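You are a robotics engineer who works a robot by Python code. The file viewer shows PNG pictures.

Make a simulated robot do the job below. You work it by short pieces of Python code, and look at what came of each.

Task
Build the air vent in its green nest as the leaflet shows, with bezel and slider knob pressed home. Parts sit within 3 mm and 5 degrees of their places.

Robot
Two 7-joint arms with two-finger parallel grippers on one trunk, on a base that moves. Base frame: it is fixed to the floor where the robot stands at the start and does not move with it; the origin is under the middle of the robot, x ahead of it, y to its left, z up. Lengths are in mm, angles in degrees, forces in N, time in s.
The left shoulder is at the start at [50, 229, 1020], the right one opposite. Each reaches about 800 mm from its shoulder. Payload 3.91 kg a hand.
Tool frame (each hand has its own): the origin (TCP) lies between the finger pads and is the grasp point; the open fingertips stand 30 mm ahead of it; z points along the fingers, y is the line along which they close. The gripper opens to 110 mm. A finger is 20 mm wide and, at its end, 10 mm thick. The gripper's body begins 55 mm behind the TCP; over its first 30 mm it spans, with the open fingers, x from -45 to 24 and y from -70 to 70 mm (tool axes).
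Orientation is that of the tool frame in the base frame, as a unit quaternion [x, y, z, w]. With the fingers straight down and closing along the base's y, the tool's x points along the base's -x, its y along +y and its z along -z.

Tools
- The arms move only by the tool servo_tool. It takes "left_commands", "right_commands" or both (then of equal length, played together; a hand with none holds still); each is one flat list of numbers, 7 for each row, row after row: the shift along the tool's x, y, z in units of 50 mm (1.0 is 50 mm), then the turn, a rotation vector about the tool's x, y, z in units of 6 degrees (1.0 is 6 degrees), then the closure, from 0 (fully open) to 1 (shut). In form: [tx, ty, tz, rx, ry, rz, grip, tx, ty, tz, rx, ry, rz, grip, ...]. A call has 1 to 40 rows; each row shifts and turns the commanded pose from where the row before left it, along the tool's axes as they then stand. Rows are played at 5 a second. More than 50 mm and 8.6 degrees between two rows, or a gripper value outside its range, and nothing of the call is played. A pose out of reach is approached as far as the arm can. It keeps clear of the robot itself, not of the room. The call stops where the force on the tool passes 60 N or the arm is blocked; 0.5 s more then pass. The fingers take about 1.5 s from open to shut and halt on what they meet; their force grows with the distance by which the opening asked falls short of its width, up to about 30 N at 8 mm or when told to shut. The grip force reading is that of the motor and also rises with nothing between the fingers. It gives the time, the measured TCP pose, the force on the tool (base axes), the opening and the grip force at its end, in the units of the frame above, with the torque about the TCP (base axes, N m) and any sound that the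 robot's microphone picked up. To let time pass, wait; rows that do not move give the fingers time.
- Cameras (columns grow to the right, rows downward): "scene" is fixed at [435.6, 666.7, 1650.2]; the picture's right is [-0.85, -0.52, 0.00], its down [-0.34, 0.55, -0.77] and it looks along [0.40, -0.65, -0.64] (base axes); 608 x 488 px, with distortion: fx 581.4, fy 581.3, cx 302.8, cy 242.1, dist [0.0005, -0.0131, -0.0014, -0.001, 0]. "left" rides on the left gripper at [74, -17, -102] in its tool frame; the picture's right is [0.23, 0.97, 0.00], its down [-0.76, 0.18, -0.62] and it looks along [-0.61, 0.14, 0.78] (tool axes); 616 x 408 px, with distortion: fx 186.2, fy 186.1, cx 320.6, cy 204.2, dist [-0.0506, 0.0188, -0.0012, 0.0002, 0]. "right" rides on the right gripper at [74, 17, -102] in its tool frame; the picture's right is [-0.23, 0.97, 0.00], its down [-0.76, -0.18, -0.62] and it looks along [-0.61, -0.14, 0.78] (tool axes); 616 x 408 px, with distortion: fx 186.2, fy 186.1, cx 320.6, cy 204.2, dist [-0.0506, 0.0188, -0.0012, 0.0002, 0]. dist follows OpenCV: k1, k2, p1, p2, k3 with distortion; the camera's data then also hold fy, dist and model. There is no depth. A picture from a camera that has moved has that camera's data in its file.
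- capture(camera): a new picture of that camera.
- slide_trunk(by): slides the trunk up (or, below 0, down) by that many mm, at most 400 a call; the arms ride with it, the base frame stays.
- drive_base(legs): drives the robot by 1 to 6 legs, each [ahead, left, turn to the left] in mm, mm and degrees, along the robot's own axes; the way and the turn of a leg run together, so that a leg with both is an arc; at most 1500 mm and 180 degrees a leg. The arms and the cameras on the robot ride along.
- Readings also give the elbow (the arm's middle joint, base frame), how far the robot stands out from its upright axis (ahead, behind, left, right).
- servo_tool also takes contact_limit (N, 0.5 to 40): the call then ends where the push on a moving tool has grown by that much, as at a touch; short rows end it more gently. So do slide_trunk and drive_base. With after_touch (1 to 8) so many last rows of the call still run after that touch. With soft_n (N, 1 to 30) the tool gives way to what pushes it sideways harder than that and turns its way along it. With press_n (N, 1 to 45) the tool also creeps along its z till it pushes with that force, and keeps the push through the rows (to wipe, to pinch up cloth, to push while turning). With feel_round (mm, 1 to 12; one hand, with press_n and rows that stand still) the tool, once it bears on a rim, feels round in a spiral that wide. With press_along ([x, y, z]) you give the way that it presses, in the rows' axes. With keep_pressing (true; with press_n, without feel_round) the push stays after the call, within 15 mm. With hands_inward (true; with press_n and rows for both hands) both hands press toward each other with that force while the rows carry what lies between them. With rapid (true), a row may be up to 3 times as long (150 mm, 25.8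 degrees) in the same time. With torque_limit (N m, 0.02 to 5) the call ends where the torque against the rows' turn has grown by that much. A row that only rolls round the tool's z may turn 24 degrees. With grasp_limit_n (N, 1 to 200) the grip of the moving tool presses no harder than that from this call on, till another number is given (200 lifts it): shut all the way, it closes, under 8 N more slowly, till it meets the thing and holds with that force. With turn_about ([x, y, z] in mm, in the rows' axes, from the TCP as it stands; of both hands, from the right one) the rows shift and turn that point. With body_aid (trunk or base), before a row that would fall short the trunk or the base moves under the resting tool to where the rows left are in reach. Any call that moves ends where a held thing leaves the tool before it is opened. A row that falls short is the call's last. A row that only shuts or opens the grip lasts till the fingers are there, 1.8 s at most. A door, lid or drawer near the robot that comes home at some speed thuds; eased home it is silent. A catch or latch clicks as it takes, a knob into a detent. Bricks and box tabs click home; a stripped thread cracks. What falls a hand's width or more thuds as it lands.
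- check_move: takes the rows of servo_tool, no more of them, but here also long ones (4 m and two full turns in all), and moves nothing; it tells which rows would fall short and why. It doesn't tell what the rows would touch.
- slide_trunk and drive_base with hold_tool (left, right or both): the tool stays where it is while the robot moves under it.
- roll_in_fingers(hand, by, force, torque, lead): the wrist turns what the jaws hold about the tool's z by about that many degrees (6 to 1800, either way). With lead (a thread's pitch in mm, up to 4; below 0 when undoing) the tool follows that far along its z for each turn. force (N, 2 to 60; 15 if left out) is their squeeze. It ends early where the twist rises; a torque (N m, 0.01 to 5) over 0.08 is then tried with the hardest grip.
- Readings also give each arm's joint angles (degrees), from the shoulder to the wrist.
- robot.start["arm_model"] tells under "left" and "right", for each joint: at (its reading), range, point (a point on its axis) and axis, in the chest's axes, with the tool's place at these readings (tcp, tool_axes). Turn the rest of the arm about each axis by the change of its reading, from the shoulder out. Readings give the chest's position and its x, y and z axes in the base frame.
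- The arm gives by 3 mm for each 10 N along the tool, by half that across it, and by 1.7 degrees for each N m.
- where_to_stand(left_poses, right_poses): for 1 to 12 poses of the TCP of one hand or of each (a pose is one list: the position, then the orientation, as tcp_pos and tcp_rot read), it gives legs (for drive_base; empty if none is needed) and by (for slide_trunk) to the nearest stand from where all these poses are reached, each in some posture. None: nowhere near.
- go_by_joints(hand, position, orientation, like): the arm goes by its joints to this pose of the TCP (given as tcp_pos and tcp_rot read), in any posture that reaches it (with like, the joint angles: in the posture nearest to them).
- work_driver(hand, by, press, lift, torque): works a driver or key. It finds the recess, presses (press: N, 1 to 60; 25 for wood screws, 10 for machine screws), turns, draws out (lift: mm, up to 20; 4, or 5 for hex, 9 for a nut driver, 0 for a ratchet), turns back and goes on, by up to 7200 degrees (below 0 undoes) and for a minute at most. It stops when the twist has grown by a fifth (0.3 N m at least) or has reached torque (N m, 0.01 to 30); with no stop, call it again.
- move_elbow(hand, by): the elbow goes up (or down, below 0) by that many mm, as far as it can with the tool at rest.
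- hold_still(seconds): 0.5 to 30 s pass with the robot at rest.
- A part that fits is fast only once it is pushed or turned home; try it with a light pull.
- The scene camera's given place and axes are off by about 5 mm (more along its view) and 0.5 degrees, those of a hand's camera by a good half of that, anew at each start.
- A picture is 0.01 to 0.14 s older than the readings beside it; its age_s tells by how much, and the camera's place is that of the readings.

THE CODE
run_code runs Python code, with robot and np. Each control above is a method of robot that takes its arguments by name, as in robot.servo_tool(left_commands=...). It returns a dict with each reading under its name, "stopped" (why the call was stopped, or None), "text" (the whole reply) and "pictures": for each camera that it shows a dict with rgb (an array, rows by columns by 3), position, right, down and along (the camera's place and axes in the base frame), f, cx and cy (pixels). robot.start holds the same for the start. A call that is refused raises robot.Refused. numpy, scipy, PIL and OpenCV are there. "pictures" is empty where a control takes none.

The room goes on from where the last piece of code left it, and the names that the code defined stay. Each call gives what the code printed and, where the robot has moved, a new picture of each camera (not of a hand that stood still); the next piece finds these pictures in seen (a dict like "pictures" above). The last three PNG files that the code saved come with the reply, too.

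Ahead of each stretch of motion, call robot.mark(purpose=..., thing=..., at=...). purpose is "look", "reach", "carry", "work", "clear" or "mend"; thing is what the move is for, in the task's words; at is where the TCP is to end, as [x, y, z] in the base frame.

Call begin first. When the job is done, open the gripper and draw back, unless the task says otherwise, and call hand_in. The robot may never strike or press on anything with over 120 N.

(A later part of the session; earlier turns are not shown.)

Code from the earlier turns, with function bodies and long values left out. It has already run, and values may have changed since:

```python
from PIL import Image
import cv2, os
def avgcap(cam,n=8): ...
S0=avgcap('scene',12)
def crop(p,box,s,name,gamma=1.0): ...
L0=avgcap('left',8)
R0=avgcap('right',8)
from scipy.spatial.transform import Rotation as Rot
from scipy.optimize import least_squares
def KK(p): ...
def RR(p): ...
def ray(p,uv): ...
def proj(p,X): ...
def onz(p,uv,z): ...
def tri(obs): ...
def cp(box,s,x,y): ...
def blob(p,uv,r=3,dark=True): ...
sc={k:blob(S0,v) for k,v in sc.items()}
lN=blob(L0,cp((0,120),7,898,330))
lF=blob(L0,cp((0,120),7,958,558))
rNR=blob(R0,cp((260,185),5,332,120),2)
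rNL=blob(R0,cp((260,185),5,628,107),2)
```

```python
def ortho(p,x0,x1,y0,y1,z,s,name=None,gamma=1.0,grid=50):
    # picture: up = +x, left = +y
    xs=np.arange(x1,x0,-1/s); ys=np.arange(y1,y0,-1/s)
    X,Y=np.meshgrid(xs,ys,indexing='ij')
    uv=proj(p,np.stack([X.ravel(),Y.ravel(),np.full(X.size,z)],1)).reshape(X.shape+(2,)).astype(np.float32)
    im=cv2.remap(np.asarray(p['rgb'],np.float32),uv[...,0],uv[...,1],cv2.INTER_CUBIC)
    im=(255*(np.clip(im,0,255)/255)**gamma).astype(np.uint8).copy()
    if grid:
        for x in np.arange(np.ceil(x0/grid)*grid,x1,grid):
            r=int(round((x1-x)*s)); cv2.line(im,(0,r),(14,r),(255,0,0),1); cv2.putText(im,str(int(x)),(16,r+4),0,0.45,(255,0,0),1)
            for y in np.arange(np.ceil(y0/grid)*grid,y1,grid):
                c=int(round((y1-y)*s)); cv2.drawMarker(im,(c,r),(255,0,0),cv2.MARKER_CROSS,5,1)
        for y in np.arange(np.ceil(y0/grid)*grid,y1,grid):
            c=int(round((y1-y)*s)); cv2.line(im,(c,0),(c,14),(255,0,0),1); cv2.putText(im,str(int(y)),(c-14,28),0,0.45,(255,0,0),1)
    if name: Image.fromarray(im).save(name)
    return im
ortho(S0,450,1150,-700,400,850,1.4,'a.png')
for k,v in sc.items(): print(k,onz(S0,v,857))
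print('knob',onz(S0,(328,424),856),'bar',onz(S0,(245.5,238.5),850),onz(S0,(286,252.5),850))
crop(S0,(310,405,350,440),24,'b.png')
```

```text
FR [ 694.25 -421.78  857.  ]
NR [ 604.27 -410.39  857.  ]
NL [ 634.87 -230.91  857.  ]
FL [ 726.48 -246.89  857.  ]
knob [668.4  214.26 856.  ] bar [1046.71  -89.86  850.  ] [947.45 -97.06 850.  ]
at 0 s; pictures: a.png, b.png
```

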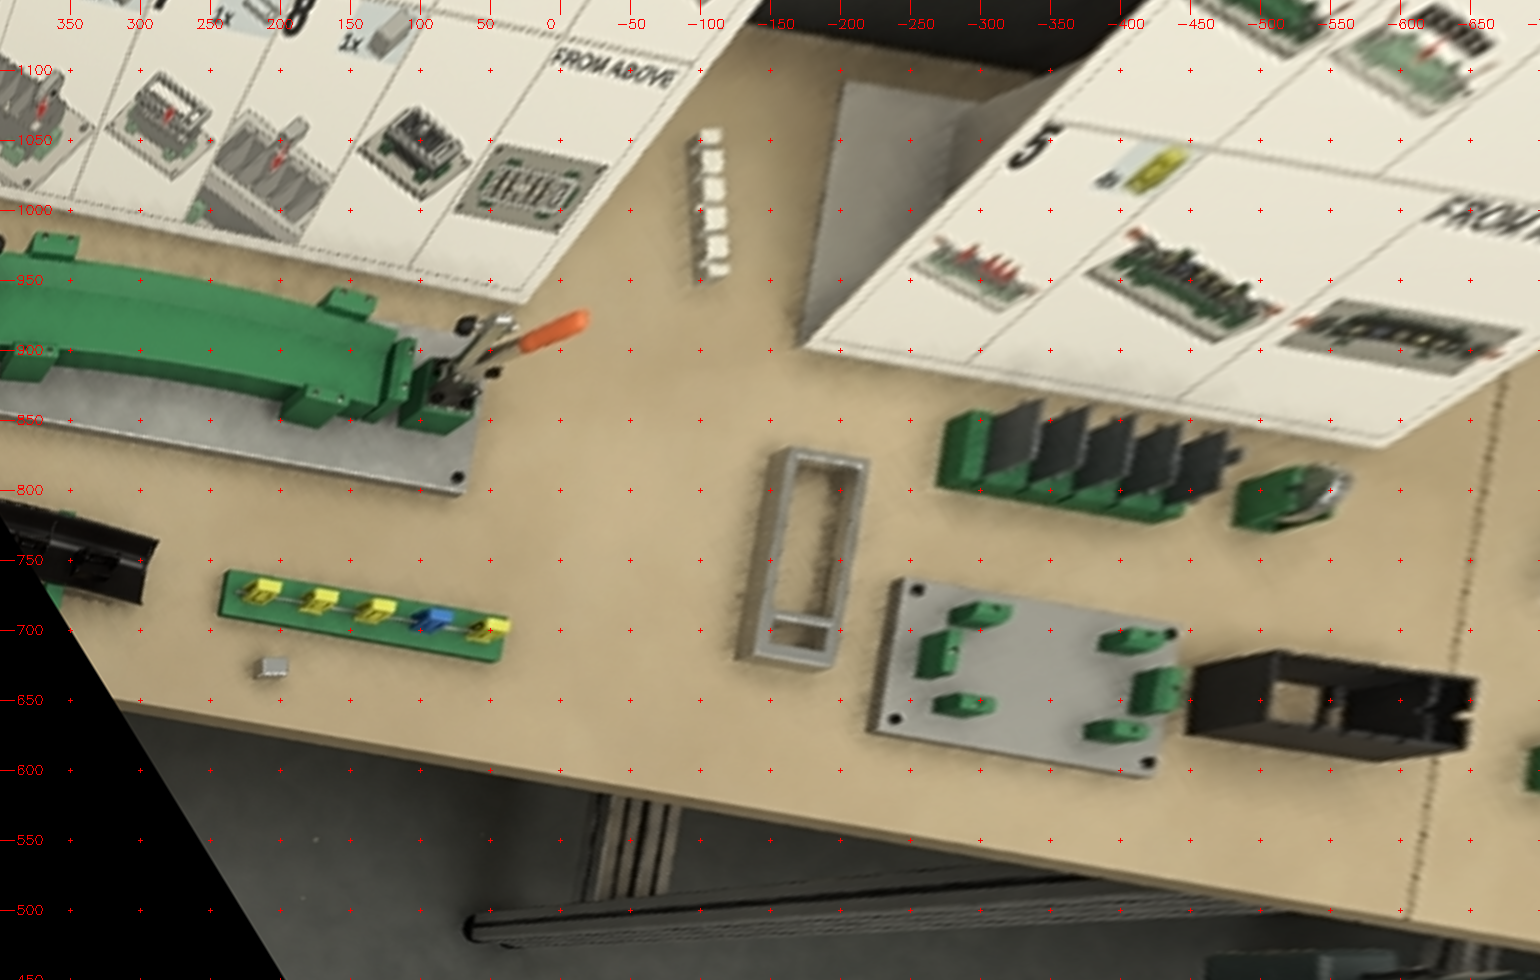

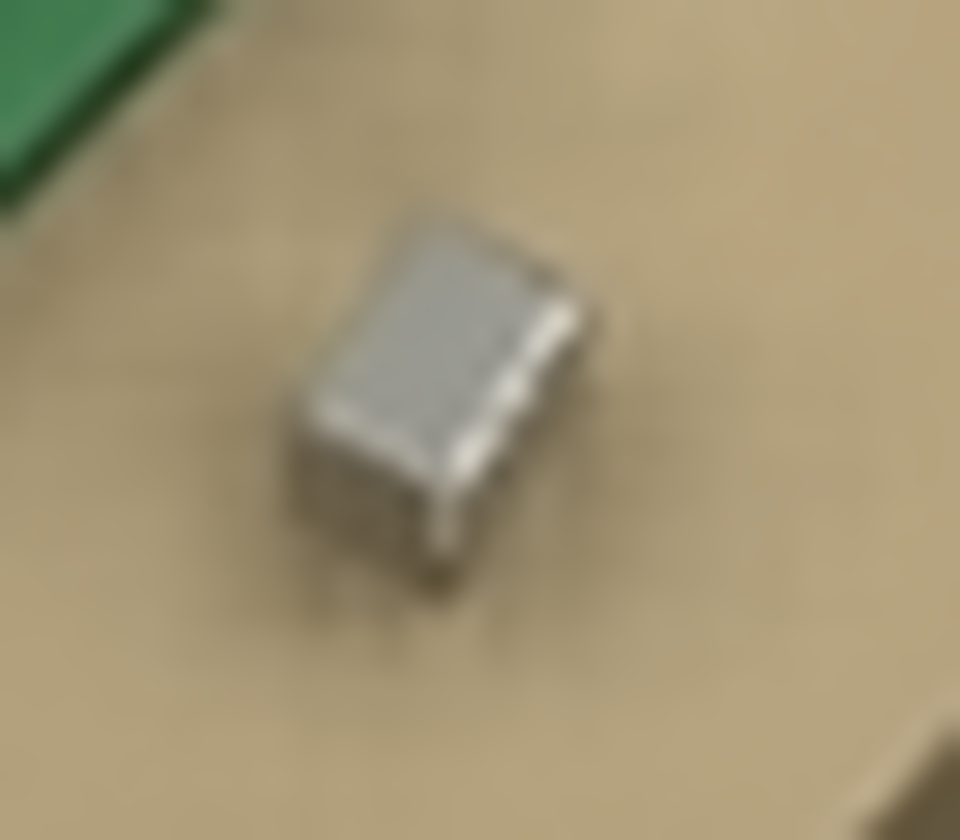

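```python
th=np.radians(-9.7); U=np.array([np.cos(th),np.sin(th),0]); V=np.array([-np.sin(th),np.cos(th),0]); Z=np.array([0,0,1.])
def uv_(X): X=np.asarray(X); return np.array([X@U,X@V,X[2]])
print('leg scene',uv_(onz(S0,(476,409),0)))
print('leg right',uv_(onz(R0,(291,122),0)),uv_(onz(R0,(480,115),0)),uv_(onz(R0,(138,135),0)))
print('leg left',uv_(onz(L0,(217,75),0)),uv_(onz(L0,(404,157),0)))
print('wheel',uv_(onz(R0,(373,38),50)),uv_(onz(L0,(400,30),50)))
for q in [(310,487),(450,333),(560,212)]: print('edge',uv_(onz(S0,q,850)))
def Rdown(h):
    # fingers down; h = heading of tool's -x (deg); h=0 is the start orientation
    return (Rot.from_euler('z',h,degrees=True)*Rot.from_quat([0,1,0,0]))
def pose(p,h): return list(map(float,p))+list(Rdown(h).as_quat())
LP=[pose((997,-100,885),4),pose((667,-315,900),-99.7),pose((750,-165,885),-6),pose((672,210,885),-85)]
RP=[pose((645,-520,905),80),pose((665,-327,910),80),pose((805,-420,910),-9.7),pose((830,-290,910),-9.7),pose((790,-500,910),-9.7),pose((665,-327,925),-9.7)]
r=robot.where_to_stand(left_poses=LP,right_poses=RP); print(r)
r=robot.where_to_stand(left_poses=LP[1:],right_poses=RP); print(r)
r=robot.where_to_stand(left_poses=LP[:1]); print(r)
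crop(S0,(420,150,608,440),4,'a.png',gamma=0.6)
crop(R0,(0,0,616,220),2.5,'b.png',gamma=0.6)
crop(L0,(0,0,616,280),2.5,'c.png',gamma=0.6)
```

```text
leg scene [ 621.34 -479.23    0.  ]
leg right [ 619.69 -513.22    0.  ] [640.97 735.74   0.  ] [  629.23 -1605.88     0.  ]
leg left [ 621.86 -496.71    0.  ] [619.54 736.36   0.  ]
wheel [224.72 -26.19  50.  ] [103.98 290.36  50.  ]
edge [579.45 416.48 850.  ]
edge [577.93  31.47 850.  ]
edge [ 575.39 -452.39  850.  ]
{'stopped': None, 'text': 'legs: [[375.0, -225.0, 0.0], [0.0, 0.0, -15.0]]\nby: 100.0', 'legs': [[375.0, -225.0, 0.0], [0.0, 0.0, -15.0]], 'by': 100.0, 'pictures': {}}
{'stopped': None, 'text': 'legs: [[375.0, -150.0, 0.0]]\nby: 100.0', 'legs': [[375.0, -150.0, 0.0]], 'by': 100.0, 'pictures': {}}
{'stopped': None, 'text': 'legs: [[375.0, -150.0, 0.0], [0.0, 0.0, -30.0]]\nby: 0.0', 'legs': [[375.0, -150.0, 0.0], [0.0, 0.0, -30.0]], 'by': 0.0, 'pictures': {}}
at 0 s; pictures: scene, a.png, b.png, c.png
```

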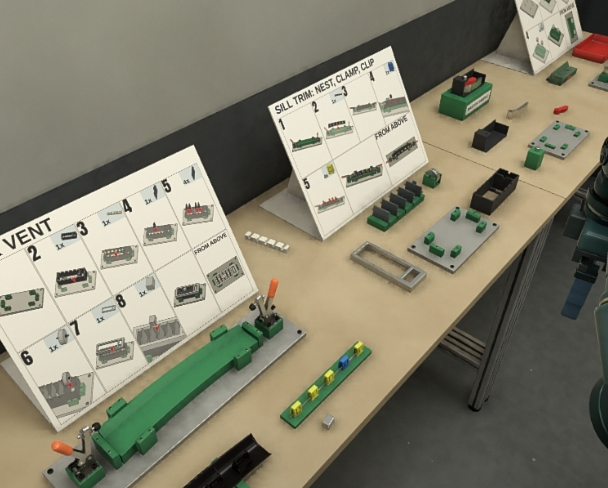

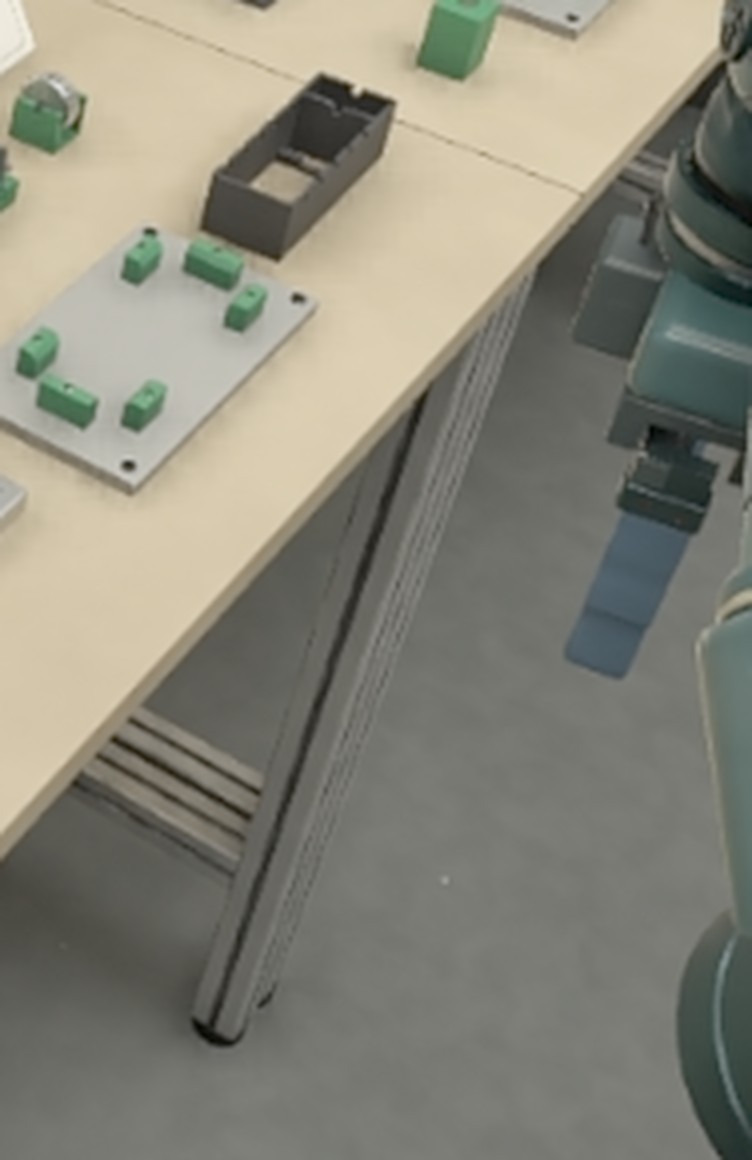

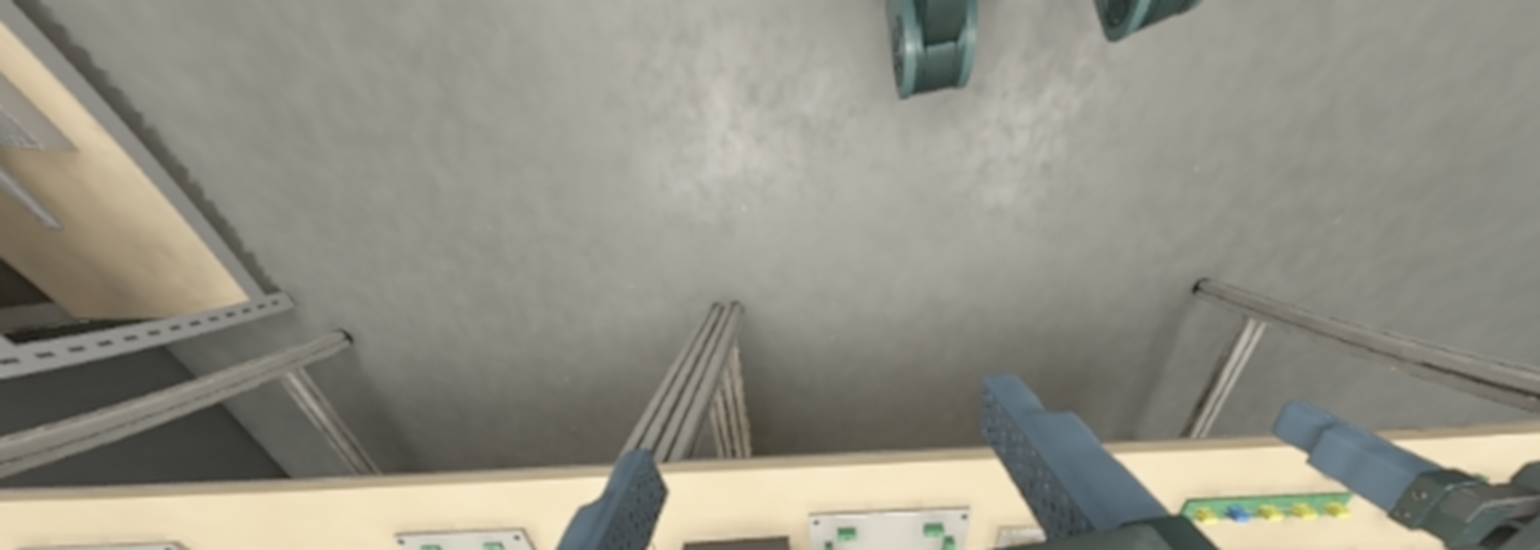

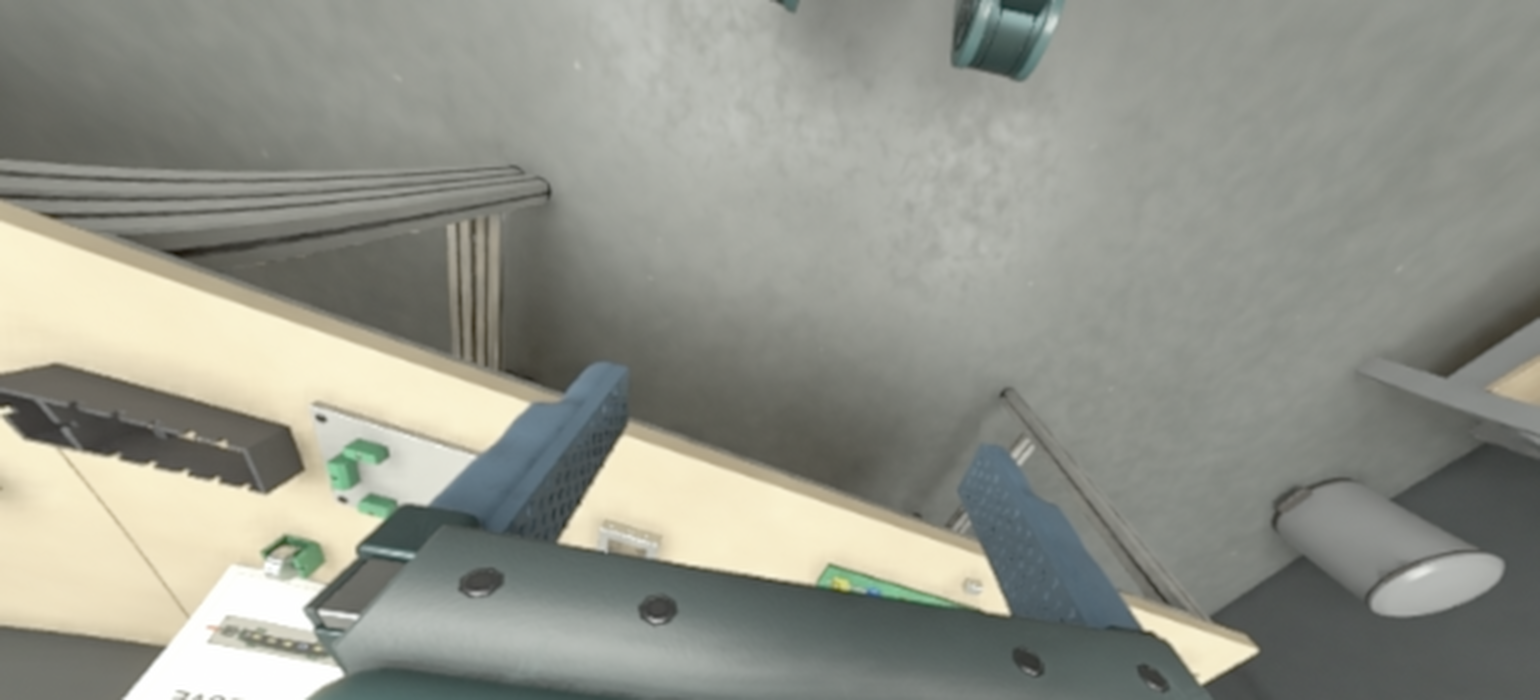

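```python
print(tri([(R0,(373,38)),(L0,(305,0))]), tri([(R0,(460,10)),(L0,(397,29))]))
st0=robot.start
def toolcam(p,pos,quat):
    Rm=Rot.from_quat(quat).as_matrix(); q=dict(p)
    q['position']=Rm.T@(p['position']-np.array(pos))
    for k in ('right','down','along'): q[k]=Rm.T@p[k]
    return q
TL=toolcam(L0,st0['left_tcp_pos'],st0['left_tcp_rot']); TR=toolcam(R0,st0['right_tcp_pos'],st0['right_tcp_rot'])
print(st0['left_tcp_rot'],st0['right_tcp_rot'])
np.set_printoptions(precision=4)
for T in (TL,TR): print(T['position'],T['right'],T['down'],T['along'])
np.set_printoptions(precision=2)
def planeview(p,o,a,b,ra,rb,s,name=None,gamma=1.0,grid=10):
    # picture: right = a, down = b
    As=np.arange(ra[0],ra[1],1/s); Bs=np.arange(rb[0],rb[1],1/s)
    B,A=np.meshgrid(Bs,As,indexing='ij')
    X=np.array(o,float)+A.reshape(-1,1)*np.array(a,float)+B.reshape(-1,1)*np.array(b,float)
    uv=proj(p,X).reshape(A.shape+(2,)).astype(np.float32)
    im=cv2.remap(np.asarray(p['rgb'],np.float32),uv[...,0],uv[...,1],cv2.INTER_CUBIC)
    im=(255*(np.clip(im,0,255)/255)**gamma).astype(np.uint8).copy()
    if grid:
        for y in np.arange(np.ceil(rb[0]/grid)*grid,rb[1],grid):
            r=int(round((y-rb[0])*s)); cv2.putText(im,str(int(y)),(2,r+4),0,0.45,(255,0,0),1)
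            for x in np.arange(np.ceil(ra[0]/grid)*grid,ra[1],grid):
                c=int(round((x-ra[0])*s)); cv2.drawMarker(im,(c,r),(255,0,0),cv2.MARKER_CROSS,5,1)
        for x in np.arange(np.ceil(ra[0]/grid)*grid,ra[1],grid):
            c=int(round((x-ra[0])*s)); cv2.putText(im,str(int(x)),(c-12,14),0,0.45,(255,0,0),1)
    if name: Image.fromarray(im).save(name)
    return im
planeview(TL,(10,0,0),(0,1,0),(0,0,1),(-100,100),(-60,50),7,'a.png',0.7)
planeview(TR,(10,0,0),(0,1,0),(0,0,1),(-100,100),(-60,50),7,'b.png',0.7)
```

```text
(array([ 219.21, -141.76,  405.92]), [array([ 0.51, -1.82]), array([-0.92,  2.07])]) (array([214.56, 153.95, 400.48]), [array([ 1.64, -2.74]), array([-1.72,  2.01])])
[0.0, 1.0, 0.0, 0.0] [0.0, 1.0, 0.0, 0.0]
[  72.8  -16.3 -101.8] [ 0.2259  0.9742 -0.0001] [-0.7619  0.1766 -0.6233] [-0.6071  0.1409  0.782 ]
[  74.2   18.3 -102.9] [-0.2268  0.974  -0.0014] [-0.7612 -0.1781 -0.6235] [-0.6076 -0.1404  0.7818]
at 0 s; pictures: a.png, b.png
```

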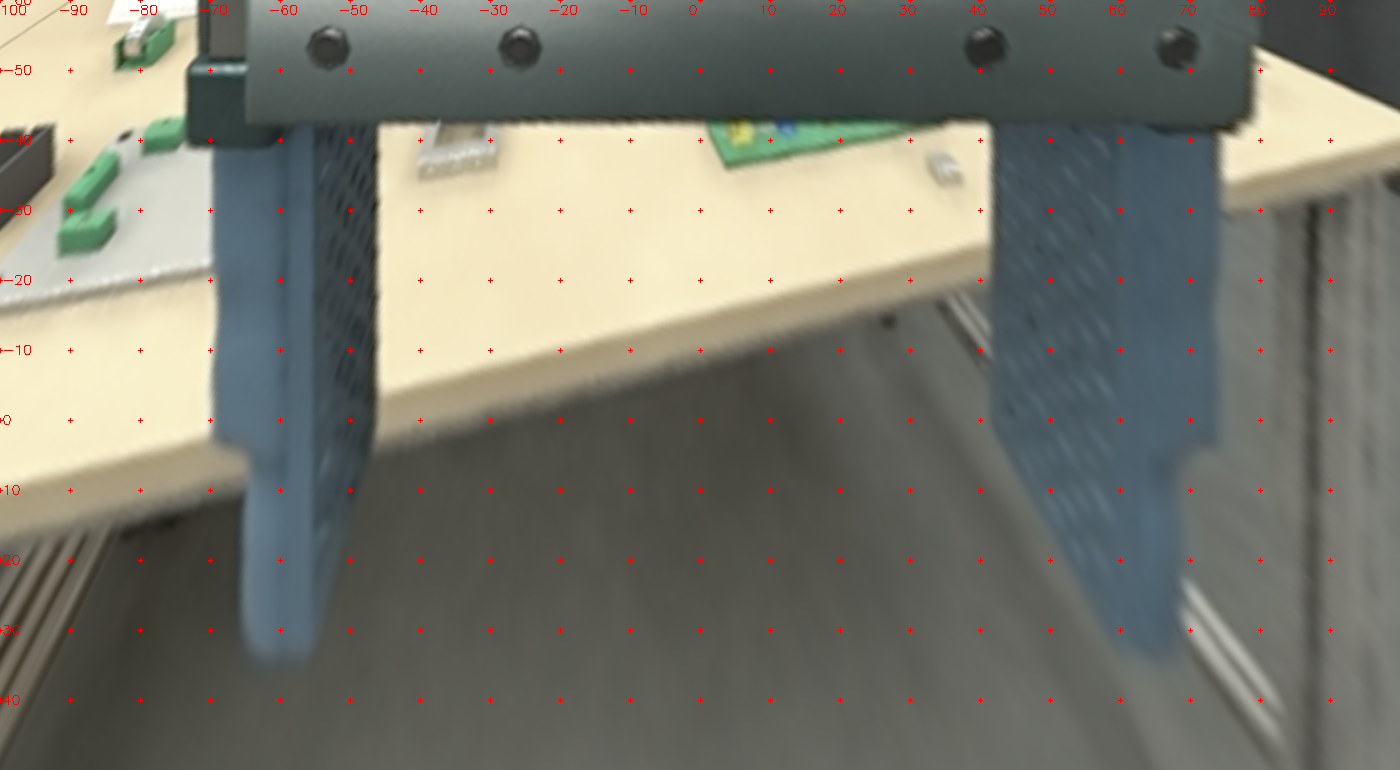

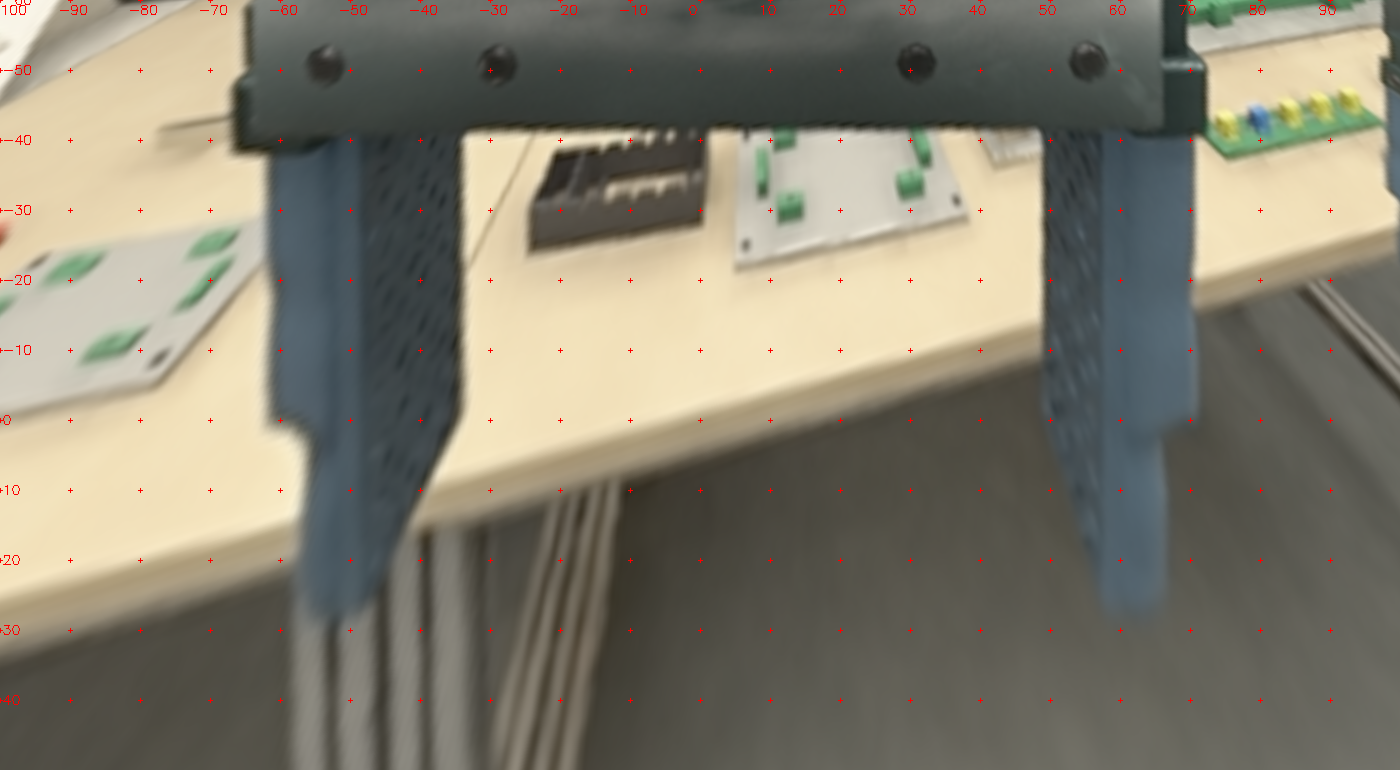

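```python
AM=st0['arm_model']
def fk(hand,q,full=False):
    m=AM[hand]; Rm=np.eye(3); t=np.zeros(3); pts=[]
    for i in range(7):
        a=np.array(m['axis'][i]); a=a/np.linalg.norm(a); p=np.array(m['point'][i])
        pts.append(Rm@p+t)
        Ri=Rot.from_rotvec(a*np.radians(q[i]-m['at'][i])).as_matrix()
        t=t+Rm@(p-Ri@p); Rm=Rm@Ri
    out=(Rm@np.array(m['tcp'])+t, Rm@np.array(m['tool_axes']).T)
    return out+(pts,) if full else out
def ik(hand,p,Rt,base,q0=None):
    Rb=Rot.from_euler('z',base[3],degrees=True).as_matrix()
    pc=Rb.T@(np.array(p)-np.array(base[:3])); Rc=Rb.T@Rt.as_matrix()
    m=AM[hand]; rg=np.array(m['range']); q0=np.clip(np.array(m['at'] if q0 is None else q0),rg[:,0]+1,rg[:,1]-1)
    def f(q):
        a,b=fk(hand,q)
        return np.r_[a-pc,200*Rot.from_matrix(b@Rc.T).as_rotvec(),0.003*(q-q0),0.3*((q-rg.mean(1))/(np.ptp(rg,axis=1)/2))**4]
    s=least_squares(f,q0,bounds=(rg[:,0],rg[:,1]))
    return s.x,np.linalg.norm(s.fun[:6]),Rb@fk(hand,s.x,True)[2][3]+base[:3]
base=np.array([328,-188,1120,-15.])
q=None
for n,p,h in [('barhov',(985,-100,980),4),('bar',(997,-100,882),4),('nest',(667,-315,900),80),('bezel',(750,-165,885),-6),('nest',(665,-327,930),80),('knob',(672,210,885),80),('nest',(665,-327,940),-10)]:
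    q,e,el=ik('left',p,Rdown(h),base,q); print(n,q.round(0),round(e,2),el.round(0))
q=None
for n,p,h in [('hous',(645,-520,905),-100),('nest',(665,-327,910),-100),('vane',(805,-420,910),-10),('vane',(830,-290,960),-10),('wheel',(790,-500,910),-10),('nest',(665,-327,925),-10)]:
    q,e,el=ik('right',p,Rdown(h),base,q); print(n,q.round(0),round(e,2),el.round(0))
print(proj(S0,[(440,-200,850),(328,-188,850),(400,20,1120),(665,-327,900)]))
```

```text
barhov [  98.   28.  -97.   53.  -82.   92. -137.] 0.0 [ 739.   73. 1158.]
bar [  88.   26.  -98.   47.  -85.   83. -140.] 0.0 [ 744.   58. 1108.]
nest [  95.    9. -101.  104.  -87.   79.    8.] 0.0 [ 741.  -29. 1144.]
bezel [  94.   39. -104.  114.  -91.   79.  -97.] 0.0 [ 726.  129. 1135.]
nest [ 101.    7. -101.  102.  -81.   78.    8.] 0.0 [ 735.  -40. 1177.]
knob [ 80. 115. -93. 127. -94.  78. -72.] 0.0 [ 403.  329. 1138.]
nest [ 97.   8. -95. 102. -84.  85. -82.] 0.0 [ 739.  -37. 1155.]
hous [-49. 136.  34. 119. -74.  56. -39.] 0.0 [ 442. -672. 1257.]
nest [-66. 147.  62. 123. -81.  59. -11.] 46.74 [ 519. -636. 1221.]
vane [ -66.  147.   56.   99.  -73.   57. -129.] 58.89 [ 519. -637. 1219.]
vane [ -66.  147.   67.  106.  -75.   54. -118.] 127.94 [ 519. -635. 1223.]
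wheel [ -66.  147.   51.   90.  -68.   63. -139.] 19.34 [ 518. -637. 1218.]
nest [ -66.  147.   65.  123.  -79.   62. -101.] 42.82 [ 519. -635. 1222.]
[[544.68 315.26]
 [606.98 343.84]
 [589.19 291.39]
 [457.68 219.64]]
at 0 s; pictures: none, as the robot has not moved
```

```python
a=np.radians(-15); Vm=np.array([[np.sin(a),-(1-np.cos(a))],[1-np.cos(a),np.sin(a)]])/a
leg=np.linalg.solve(Vm,[328,-188]); print(leg)
robot.mark(purpose='reach',thing='air vent housing',at=[645,-520,990])
r=robot.slide_trunk(by=100); print(r['text'])
r=robot.drive_base(legs=[[float(leg[0]),float(leg[1]),-15.0]]); print(r['text'])
last=r
```

```text
[ 350.73 -143.99]
time: 1.8
left_tcp_pos: [414.0, -46.7, 1199.5]
left_tcp_rot: [0.0, 1.0, 0.0, 0.0]
left_wrist_force: [-0.1, -0.3, -0.5]
left_moment: [0.0, 0.02, 0.02]
left_finger_gap: 110.3
left_grip_force: 0.1
left_joint angles: [117.2, 0.5, -75.5, 67.4, -68.8, 112.7, -105.3]
left_elbow: [322.3, 211.3, 1268.0]
right_tcp_pos: [315.5, -362.4, 1293.5]
right_tcp_rot: [0.0, 1.0, 0.001, 0.0]
right_wrist_force: [-0.4, -0.4, -0.3]
right_moment: [-0.02, -0.04, 0.02]
right_finger_gap: 109.7
right_grip_force: 0.0
right_joint angles: [1.1, 133.9, 31.4, 87.1, -41.9, 115.1, -159.0]
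right_elbow: [61.3, -443.5, 1342.8]
trunk travel left (down, up): [-340.0, 163.0]
robot x, y, heading: [0.8, -1.8, 0.1]
stands out: [459.0, 295.0, 295.0, 517.0]
chest position: [0.4, 0.6, 1120.2]
chest axes: [[1.0, 0.0, -0.0001], [0.0, 1.0, 0.0001], [0.0001, -0.0001, 1.0]]
time: 4.5
left_tcp_pos: [715.5, -344.8, 1198.3]
left_tcp_rot: [0.133, 0.991, 0.0, 0.0]
left_wrist_force: [0.0, 0.6, 0.0]
left_moment: [0.0, 0.0, 0.0]
left_finger_gap: 110.3
left_grip_force: 0.0
left_joint angles: [117.2, 0.5, -75.5, 67.4, -68.8, 112.7, -105.3]
left_elbow: [699.0, -70.6, 1267.0]
right_tcp_pos: [538.6, -623.8, 1293.6]
right_tcp_rot: [0.133, 0.991, 0.0, 0.0]
right_wrist_force: [-0.5, -0.1, 0.0]
right_moment: [0.01, 0.03, 0.01]
right_finger_gap: 109.7
right_grip_force: 0.2
right_joint angles: [1.1, 133.9, 31.4, 87.1, -41.9, 115.2, -159.0]
right_elbow: [271.8, -636.5, 1342.4]
trunk travel left (down, up): [-340.0, 163.0]
robot x, y, heading: [329.9, -191.1, -15.2]
stands out: [459.0, 295.0, 295.0, 516.0]
chest position: [329.8, -190.2, 1119.8]
chest axes: [[0.9645, -0.2642, -0.0003], [0.2642, 0.9645, 0.0], [0.0003, -0.0001, 1.0]]
at 4 s; pictures: scene, right, left
```

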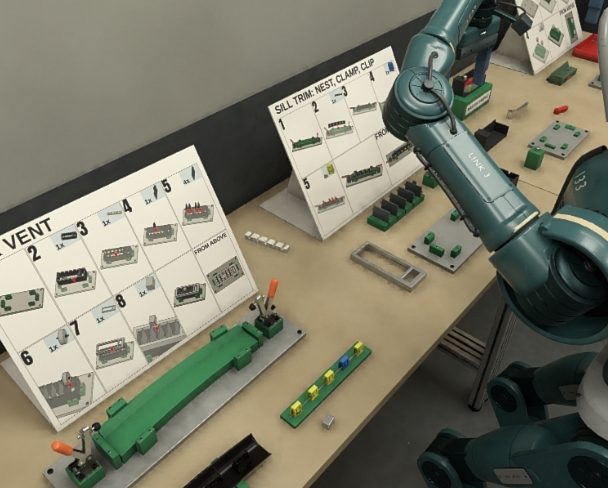

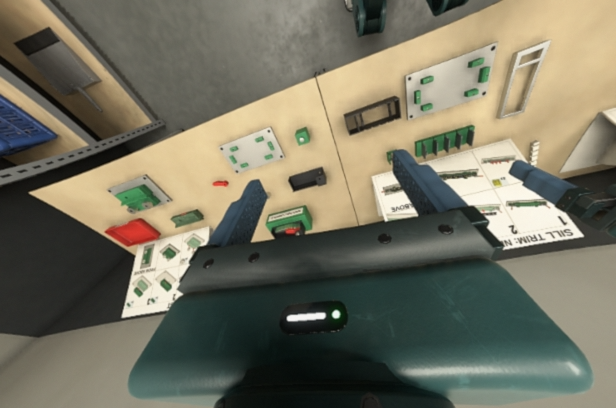

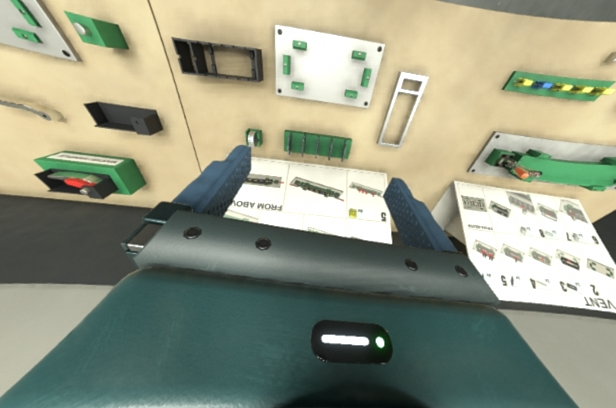

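```python
VIEWS={'L0':L0,'R0':R0,'S0':S0}
def snap(name,cam,n=6):
    p=avgcap(cam,n); p['cam']=cam; p['read']={k:v for k,v in last.items() if k not in('pictures','text')}; VIEWS[name]=p; return p
L0['cam']='left';R0['cam']='right';S0['cam']='scene'
L0['read']=R0['read']={k:v for k,v in st0.items() if k not in('pictures','text')}
for i in range(3):
    r=robot.capture(camera='left'); p=r['pictures']['left']; print(r.keys(),p['position'],list(p['along']))
print(seen['left']['position'],list(seen['left']['along']))
L1=snap('L1','left'); R1=snap('R1','right')
np.set_printoptions(precision=4)
for p,h in((L1,'left'),(R1,'right')):
    T=toolcam(p,last[h+'_tcp_pos'],last[h+'_tcp_rot']); print(T['position'],T['right'],T['down'],T['along'])
np.set_printoptions(precision=2)
ortho(L1,560,900,-620,-100,857,3,'a.png',0.7)
ortho(R1,560,900,-620,-100,857,3,'b.png',0.7)
crop(L1,(165,28,275,92),12,'c.png',0.5)
```

```text
dict_keys(['stopped', 'text', 'taken', 'pictures']) [ 640.6 -341.7 1299.6] [np.float64(0.6226), np.float64(-0.0232), np.float64(-0.7822)]
dict_keys(['stopped', 'text', 'taken', 'pictures']) [ 640.6 -341.7 1299.6] [np.float64(0.6226), np.float64(-0.0232), np.float64(-0.7822)]
dict_keys(['stopped', 'text', 'taken', 'pictures']) [ 640.6 -341.7 1299.6] [np.float64(0.6226), np.float64(-0.0232), np.float64(-0.7822)]
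[ 640.6 -341.7 1299.6] [np.float64(0.6226), np.float64(-0.0232), np.float64(-0.7822)]
[  73.0669  -16.7583 -101.3   ] [ 0.2261  0.9742 -0.0012] [-0.7621  0.1761 -0.623 ] [-0.6067  0.1418  0.7822]
[  74.262   17.955 -103.4  ] [-0.2272  0.9739 -0.0005] [-0.7616 -0.178  -0.6232] [-0.6069 -0.1412  0.7821]
at 4 s; pictures: a.png, b.png, c.png
```

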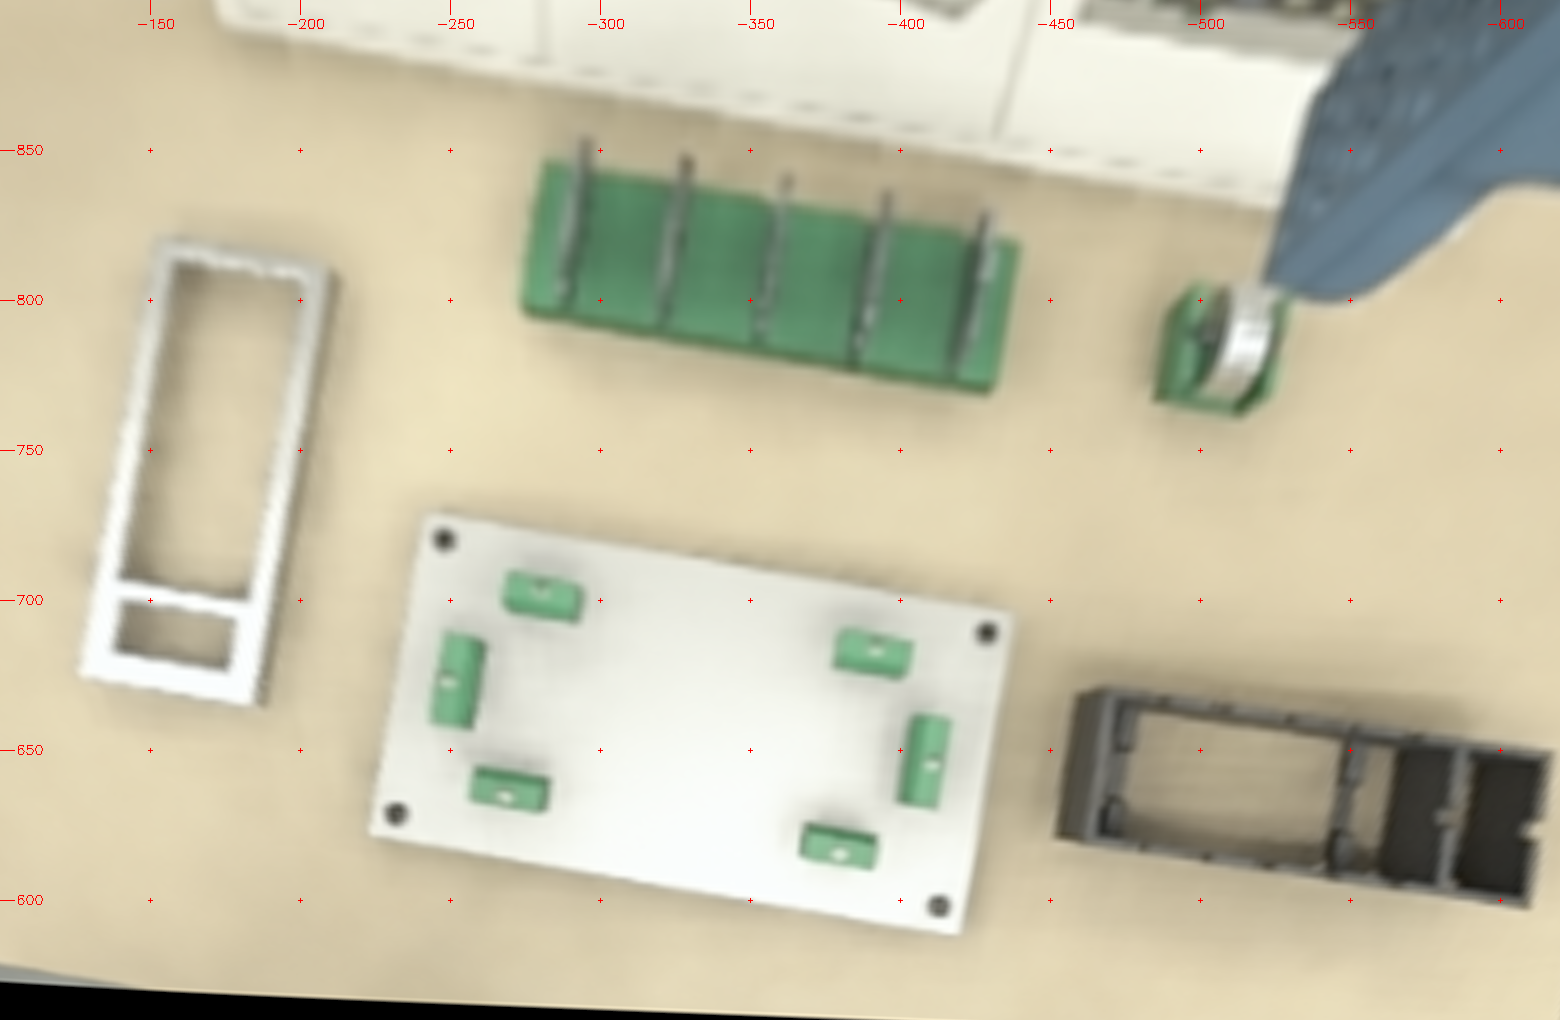

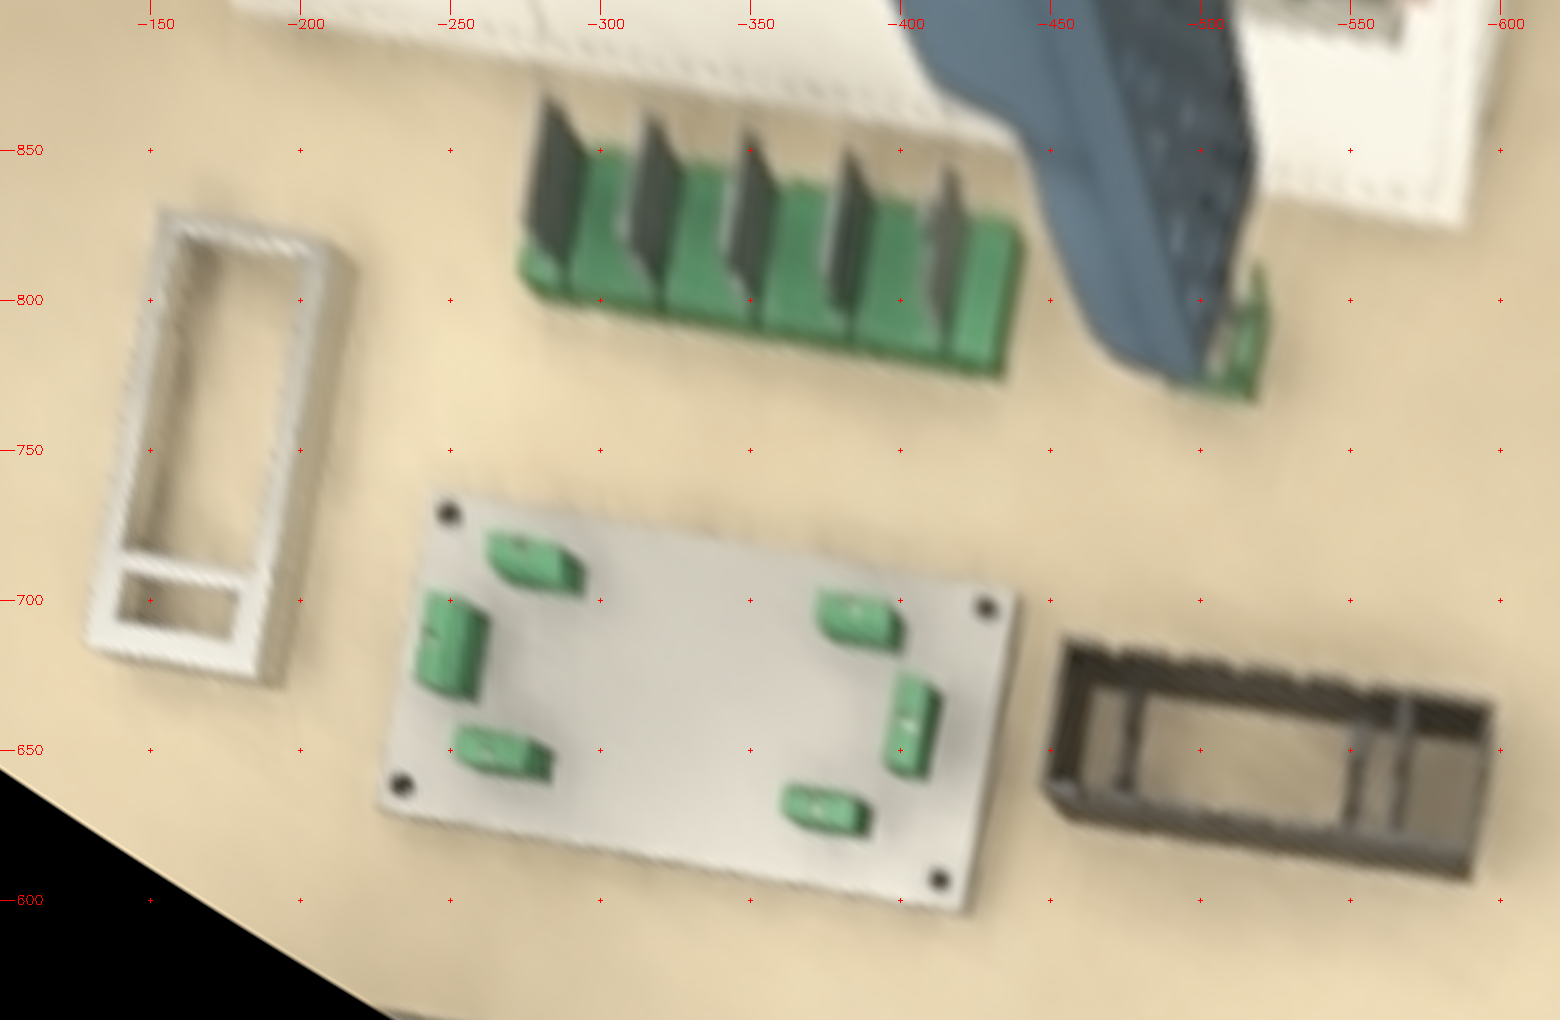

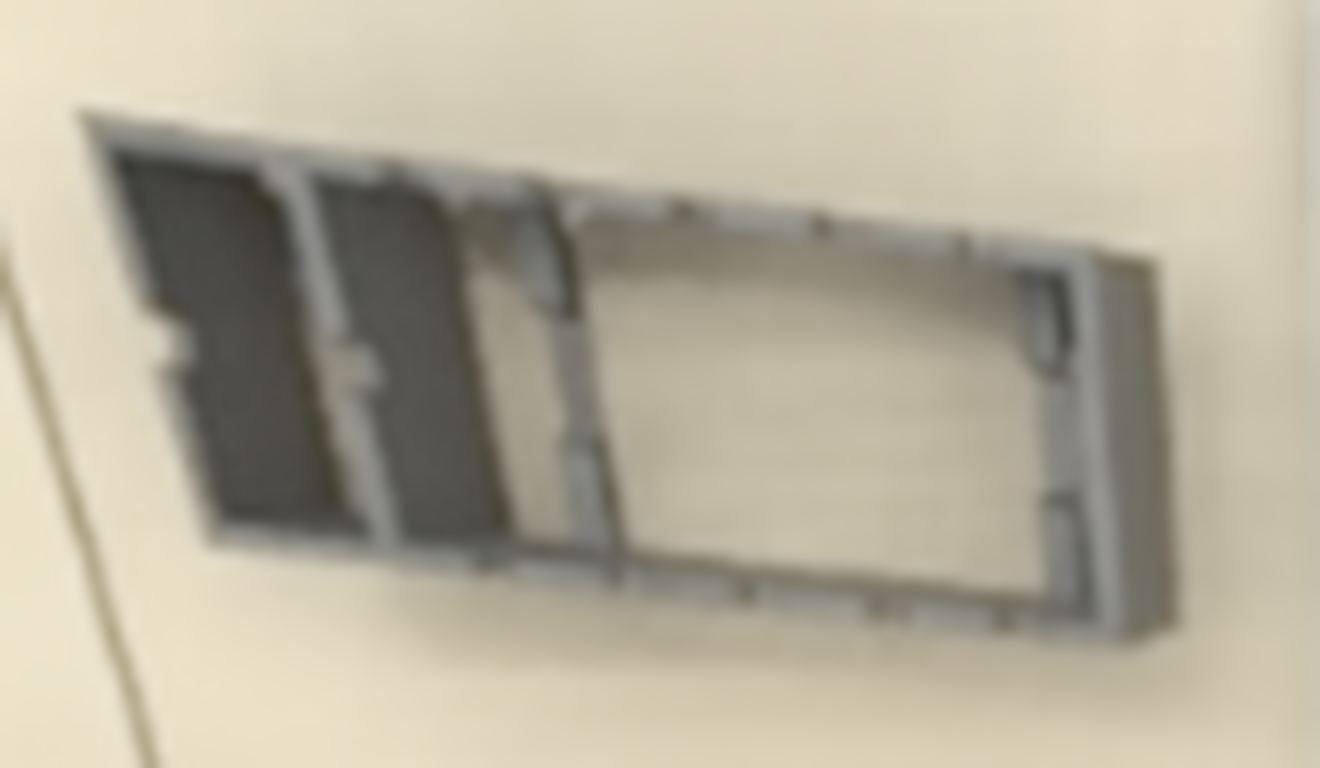

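```python
from scipy.interpolate import CubicSpline, PchipInterpolator
from scipy.spatial.transform import Slerp
def mount(hand):
    s=-1 if hand=='left' else 1
    t=np.radians(38.56); M0=np.array([[0,1,0],[-np.cos(t),0,-np.sin(t)],[-np.sin(t),0,np.cos(t)]]).T
    Rz=Rot.from_euler('z',s*13.09,degrees=True).as_matrix()
    return Rz@M0, Rz@np.array([75.6,0,-102.3])
def tool_of(p,hand=None):
    Rm,m=mount(hand or p['cam']); Rt=RR(p)@Rm.T
    return p['position']-Rt@m, Rot.from_matrix(Rt)
def here(hand):
    return tool_of(robot.capture(camera=hand)['pictures'][hand],hand)
def hdg(Rt):
    e=(Rt*Rot.from_quat([0,1,0,0]).inv()).as_euler('ZYX',degrees=True); return e
def W(u,v,z): return u*U+v*V+z*Z
GR={'left':0.0,'right':0.0}
def gap2g(gap): return float(np.clip(1-gap/110,0,1))
def rows_from(p0,R0_,poses,grips):
    rows=[];p,Rc=np.array(p0,float),R0_
    for (pn,Rn),g in zip(poses,grips):
        rows+=list(Rc.inv().apply(pn-p)/50)+list(np.degrees((Rc.inv()*Rn).as_rotvec())/6)+[g]
        p,Rc=pn,Rn
    return [float(x) for x in rows]
def plan(hand,wps,gap=None,step=40,astep=7.5,blend=40,start=None,gspan=(0,0.8),n=None,ease=True):
    # wps: list of (position, rotation); corners are rounded, speed eases in and out
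    p0,Ra=start or here(hand)
    Ps=[np.array(p0,float)]+[np.array(w[0],float) for w in wps]; Rs=[Ra]+[w[1] if isinstance(w[1],Rot) else Rdown(w[1]) for w in wps]
    seg=[max(np.linalg.norm(Ps[i+1]-Ps[i]),np.degrees((Rs[i].inv()*Rs[i+1]).magnitude())*step/astep,1e-3) for i in range(len(wps))]
    s=np.r_[0,np.cumsum(seg)]; sl=Slerp(s,Rot.concatenate(Rs)); Pa=np.array(Ps)
    lin=lambda t:(np.array([np.interp(t,s,Pa[:,k]) for k in range(3)]),sl(np.clip(t,0,s[-1])))
    def mix(a,b,f): return (a[0]+(b[0]-a[0])*f, a[1]*Rot.from_rotvec((a[1].inv()*b[1]).as_rotvec()*f))
    def at(t):
        for i in range(1,len(s)-1):
            b=min(blend,seg[i-1]*0.45,seg[i]*0.45)
            if abs(t-s[i])<b:
                f=(t-s[i]+b)/(2*b); return mix(mix(lin(s[i]-b),lin(s[i]),f),mix(lin(s[i]),lin(s[i]+b),f),f)
        return lin(t)
    def prof(n):
        w=np.ones(n)
        if ease and n>=3: w[0]=0.55; w[-1]=0.35
        if ease and n>=5: w[-2]=0.7
        return w/w.sum()
    if n is None:
        n=1
        while prof(n).max()*s[-1]>step: n+=1
    ts=np.cumsum(prof(n))*s[-1]
    g0=GR[hand]; g1=g0 if gap is None else gap2g(gap)
    gs=[g0+(g1-g0)*float(np.clip(((i+1)/n-gspan[0])/(gspan[1]-gspan[0]),0,1)) for i in range(n)]
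    return rows_from(p0,Ra,[at(t) for t in ts],gs)
LOG=[]
def play(hand,rows,verbose=False,**kw):
    global last
    r=robot.servo_tool(**{hand+'_commands':rows},**kw); GR[hand]=rows[-1]
    last={**last,**r}; rep(hand,r,verbose); return r
def rep(hand,r,verbose=False):
    p,Rt=here(hand); LOG.append((hand,p,Rt,{k:v for k,v in r.items() if k!='pictures'}))
    if verbose: print(r['text'])
    known=('time','left_','right_','trunk','robot x','stands','chest')
    extra=[l for l in r['text'].split('\n') if not l.startswith(known)]
    print(hand,'t',r.get('time'),'camtool',p,'uvz',uv_(p),'hdg',hdg(Rt),'| tcp',r.get(hand+'_tcp_pos'),'F',r.get(hand+'_wrist_force'),'M',r.get(hand+'_moment'),'gap',r.get(hand+'_finger_gap'),r.get(hand+'_grip_force'),'q',r.get(hand+'_joint angles'),'chestz',r.get('chest position',[0,0,0])[2],'STOP',r['stopped'],extra)
print('vent leaflet top right',uv_(tri([(S0,(193,145)),(L1,(468,257))])[0]))
print('sill leaflet top left',tri([(S0,(267,107)),(R1,(583,236))]),uv_(tri([(S0,(267,107)),(R1,(583,236))])[0]))
print('bar near end',uv_(tri([(S0,(287,247)),(R1,(536,143))])[0]))
rowsL=plan('left',[(W(860,55,1110),-2),((990,-100,965),4)],gap=40,blend=100)
print(len(rowsL)/7, robot.check_move(left_commands=rowsL)['text'])
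base=np.array([329.8,-190.2,1120,-15.3])
q=[94,60,-100,114,-91,79,-60]
for n,p,h in [('hov',(640,-522,985),-99),('hous',(640,-522,905),-99),('nest',(665,-327,910),-100),('vane',(805,-420,910),-10),('vane',(830,-290,960),-10),('wheel',(790,-500,910),-10),('nest',(665,-327,925),-10)]:
    q,e,el=ik('right',p,Rdown(h),base,q); print(n,q.round(0),round(e,2),el.round(0))
```

```text
vent leaflet top right [1039.53  174.24 1074.86]
sill leaflet top left (array([1052.59, -199.22, 1110.18]), [array([0.07, 0.19]), array([0.11, 0.17])]) [1071.11  -19.02 1110.18]
bar near end [956.86  54.44 856.39]
14.0 every row is in reach
hov [ 108.   60. -100.  120.  -80.   90.  -37.] 0.0 [ 411. -716. 1170.]
hous [  97.   60. -103.  120.  -91.   82.  -36.] 0.0 [ 416. -719. 1136.]
nest [  97.   24. -101.  115.  -88.   80.   -5.] 0.0 [ 567. -607. 1151.]
vane [  94.   24. -100.   82.  -85.   83. -128.] 0.0 [ 570. -604. 1137.]
vane [  99.    3.  -99.   67.  -78.   86. -122.] 0.0 [ 615. -500. 1166.]
wheel [  95.   35. -102.   84.  -85.   82. -136.] 0.0 [ 532. -648. 1141.]
nest [ 100.   24. -101.  115.  -85.   80.  -96.] 0.0 [ 565. -606. 1167.]
at 4 s; pictures: scene
```

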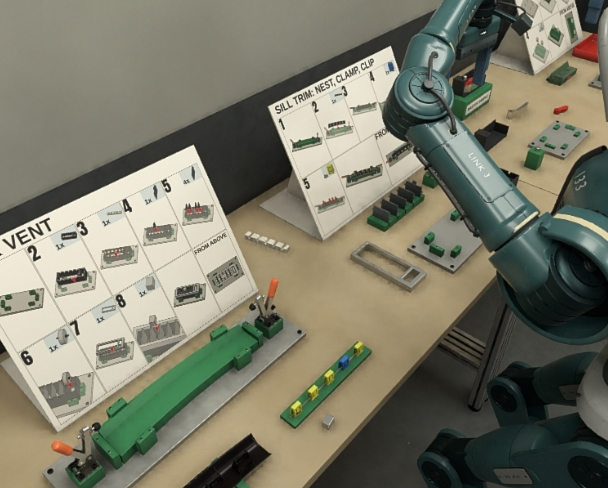

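```python
planeview(TR,(24,0,0),(0,1,0),(0,0,1),(-100,100),(-130,-30),7,'a.png',0.6)
crop(R0,(500,145,616,260),10,'b.png',0.6)
crop(R1,(490,130,616,260),10,'c.png',0.6)
```

```text
at 4 s; pictures: a.png, b.png, c.png
```

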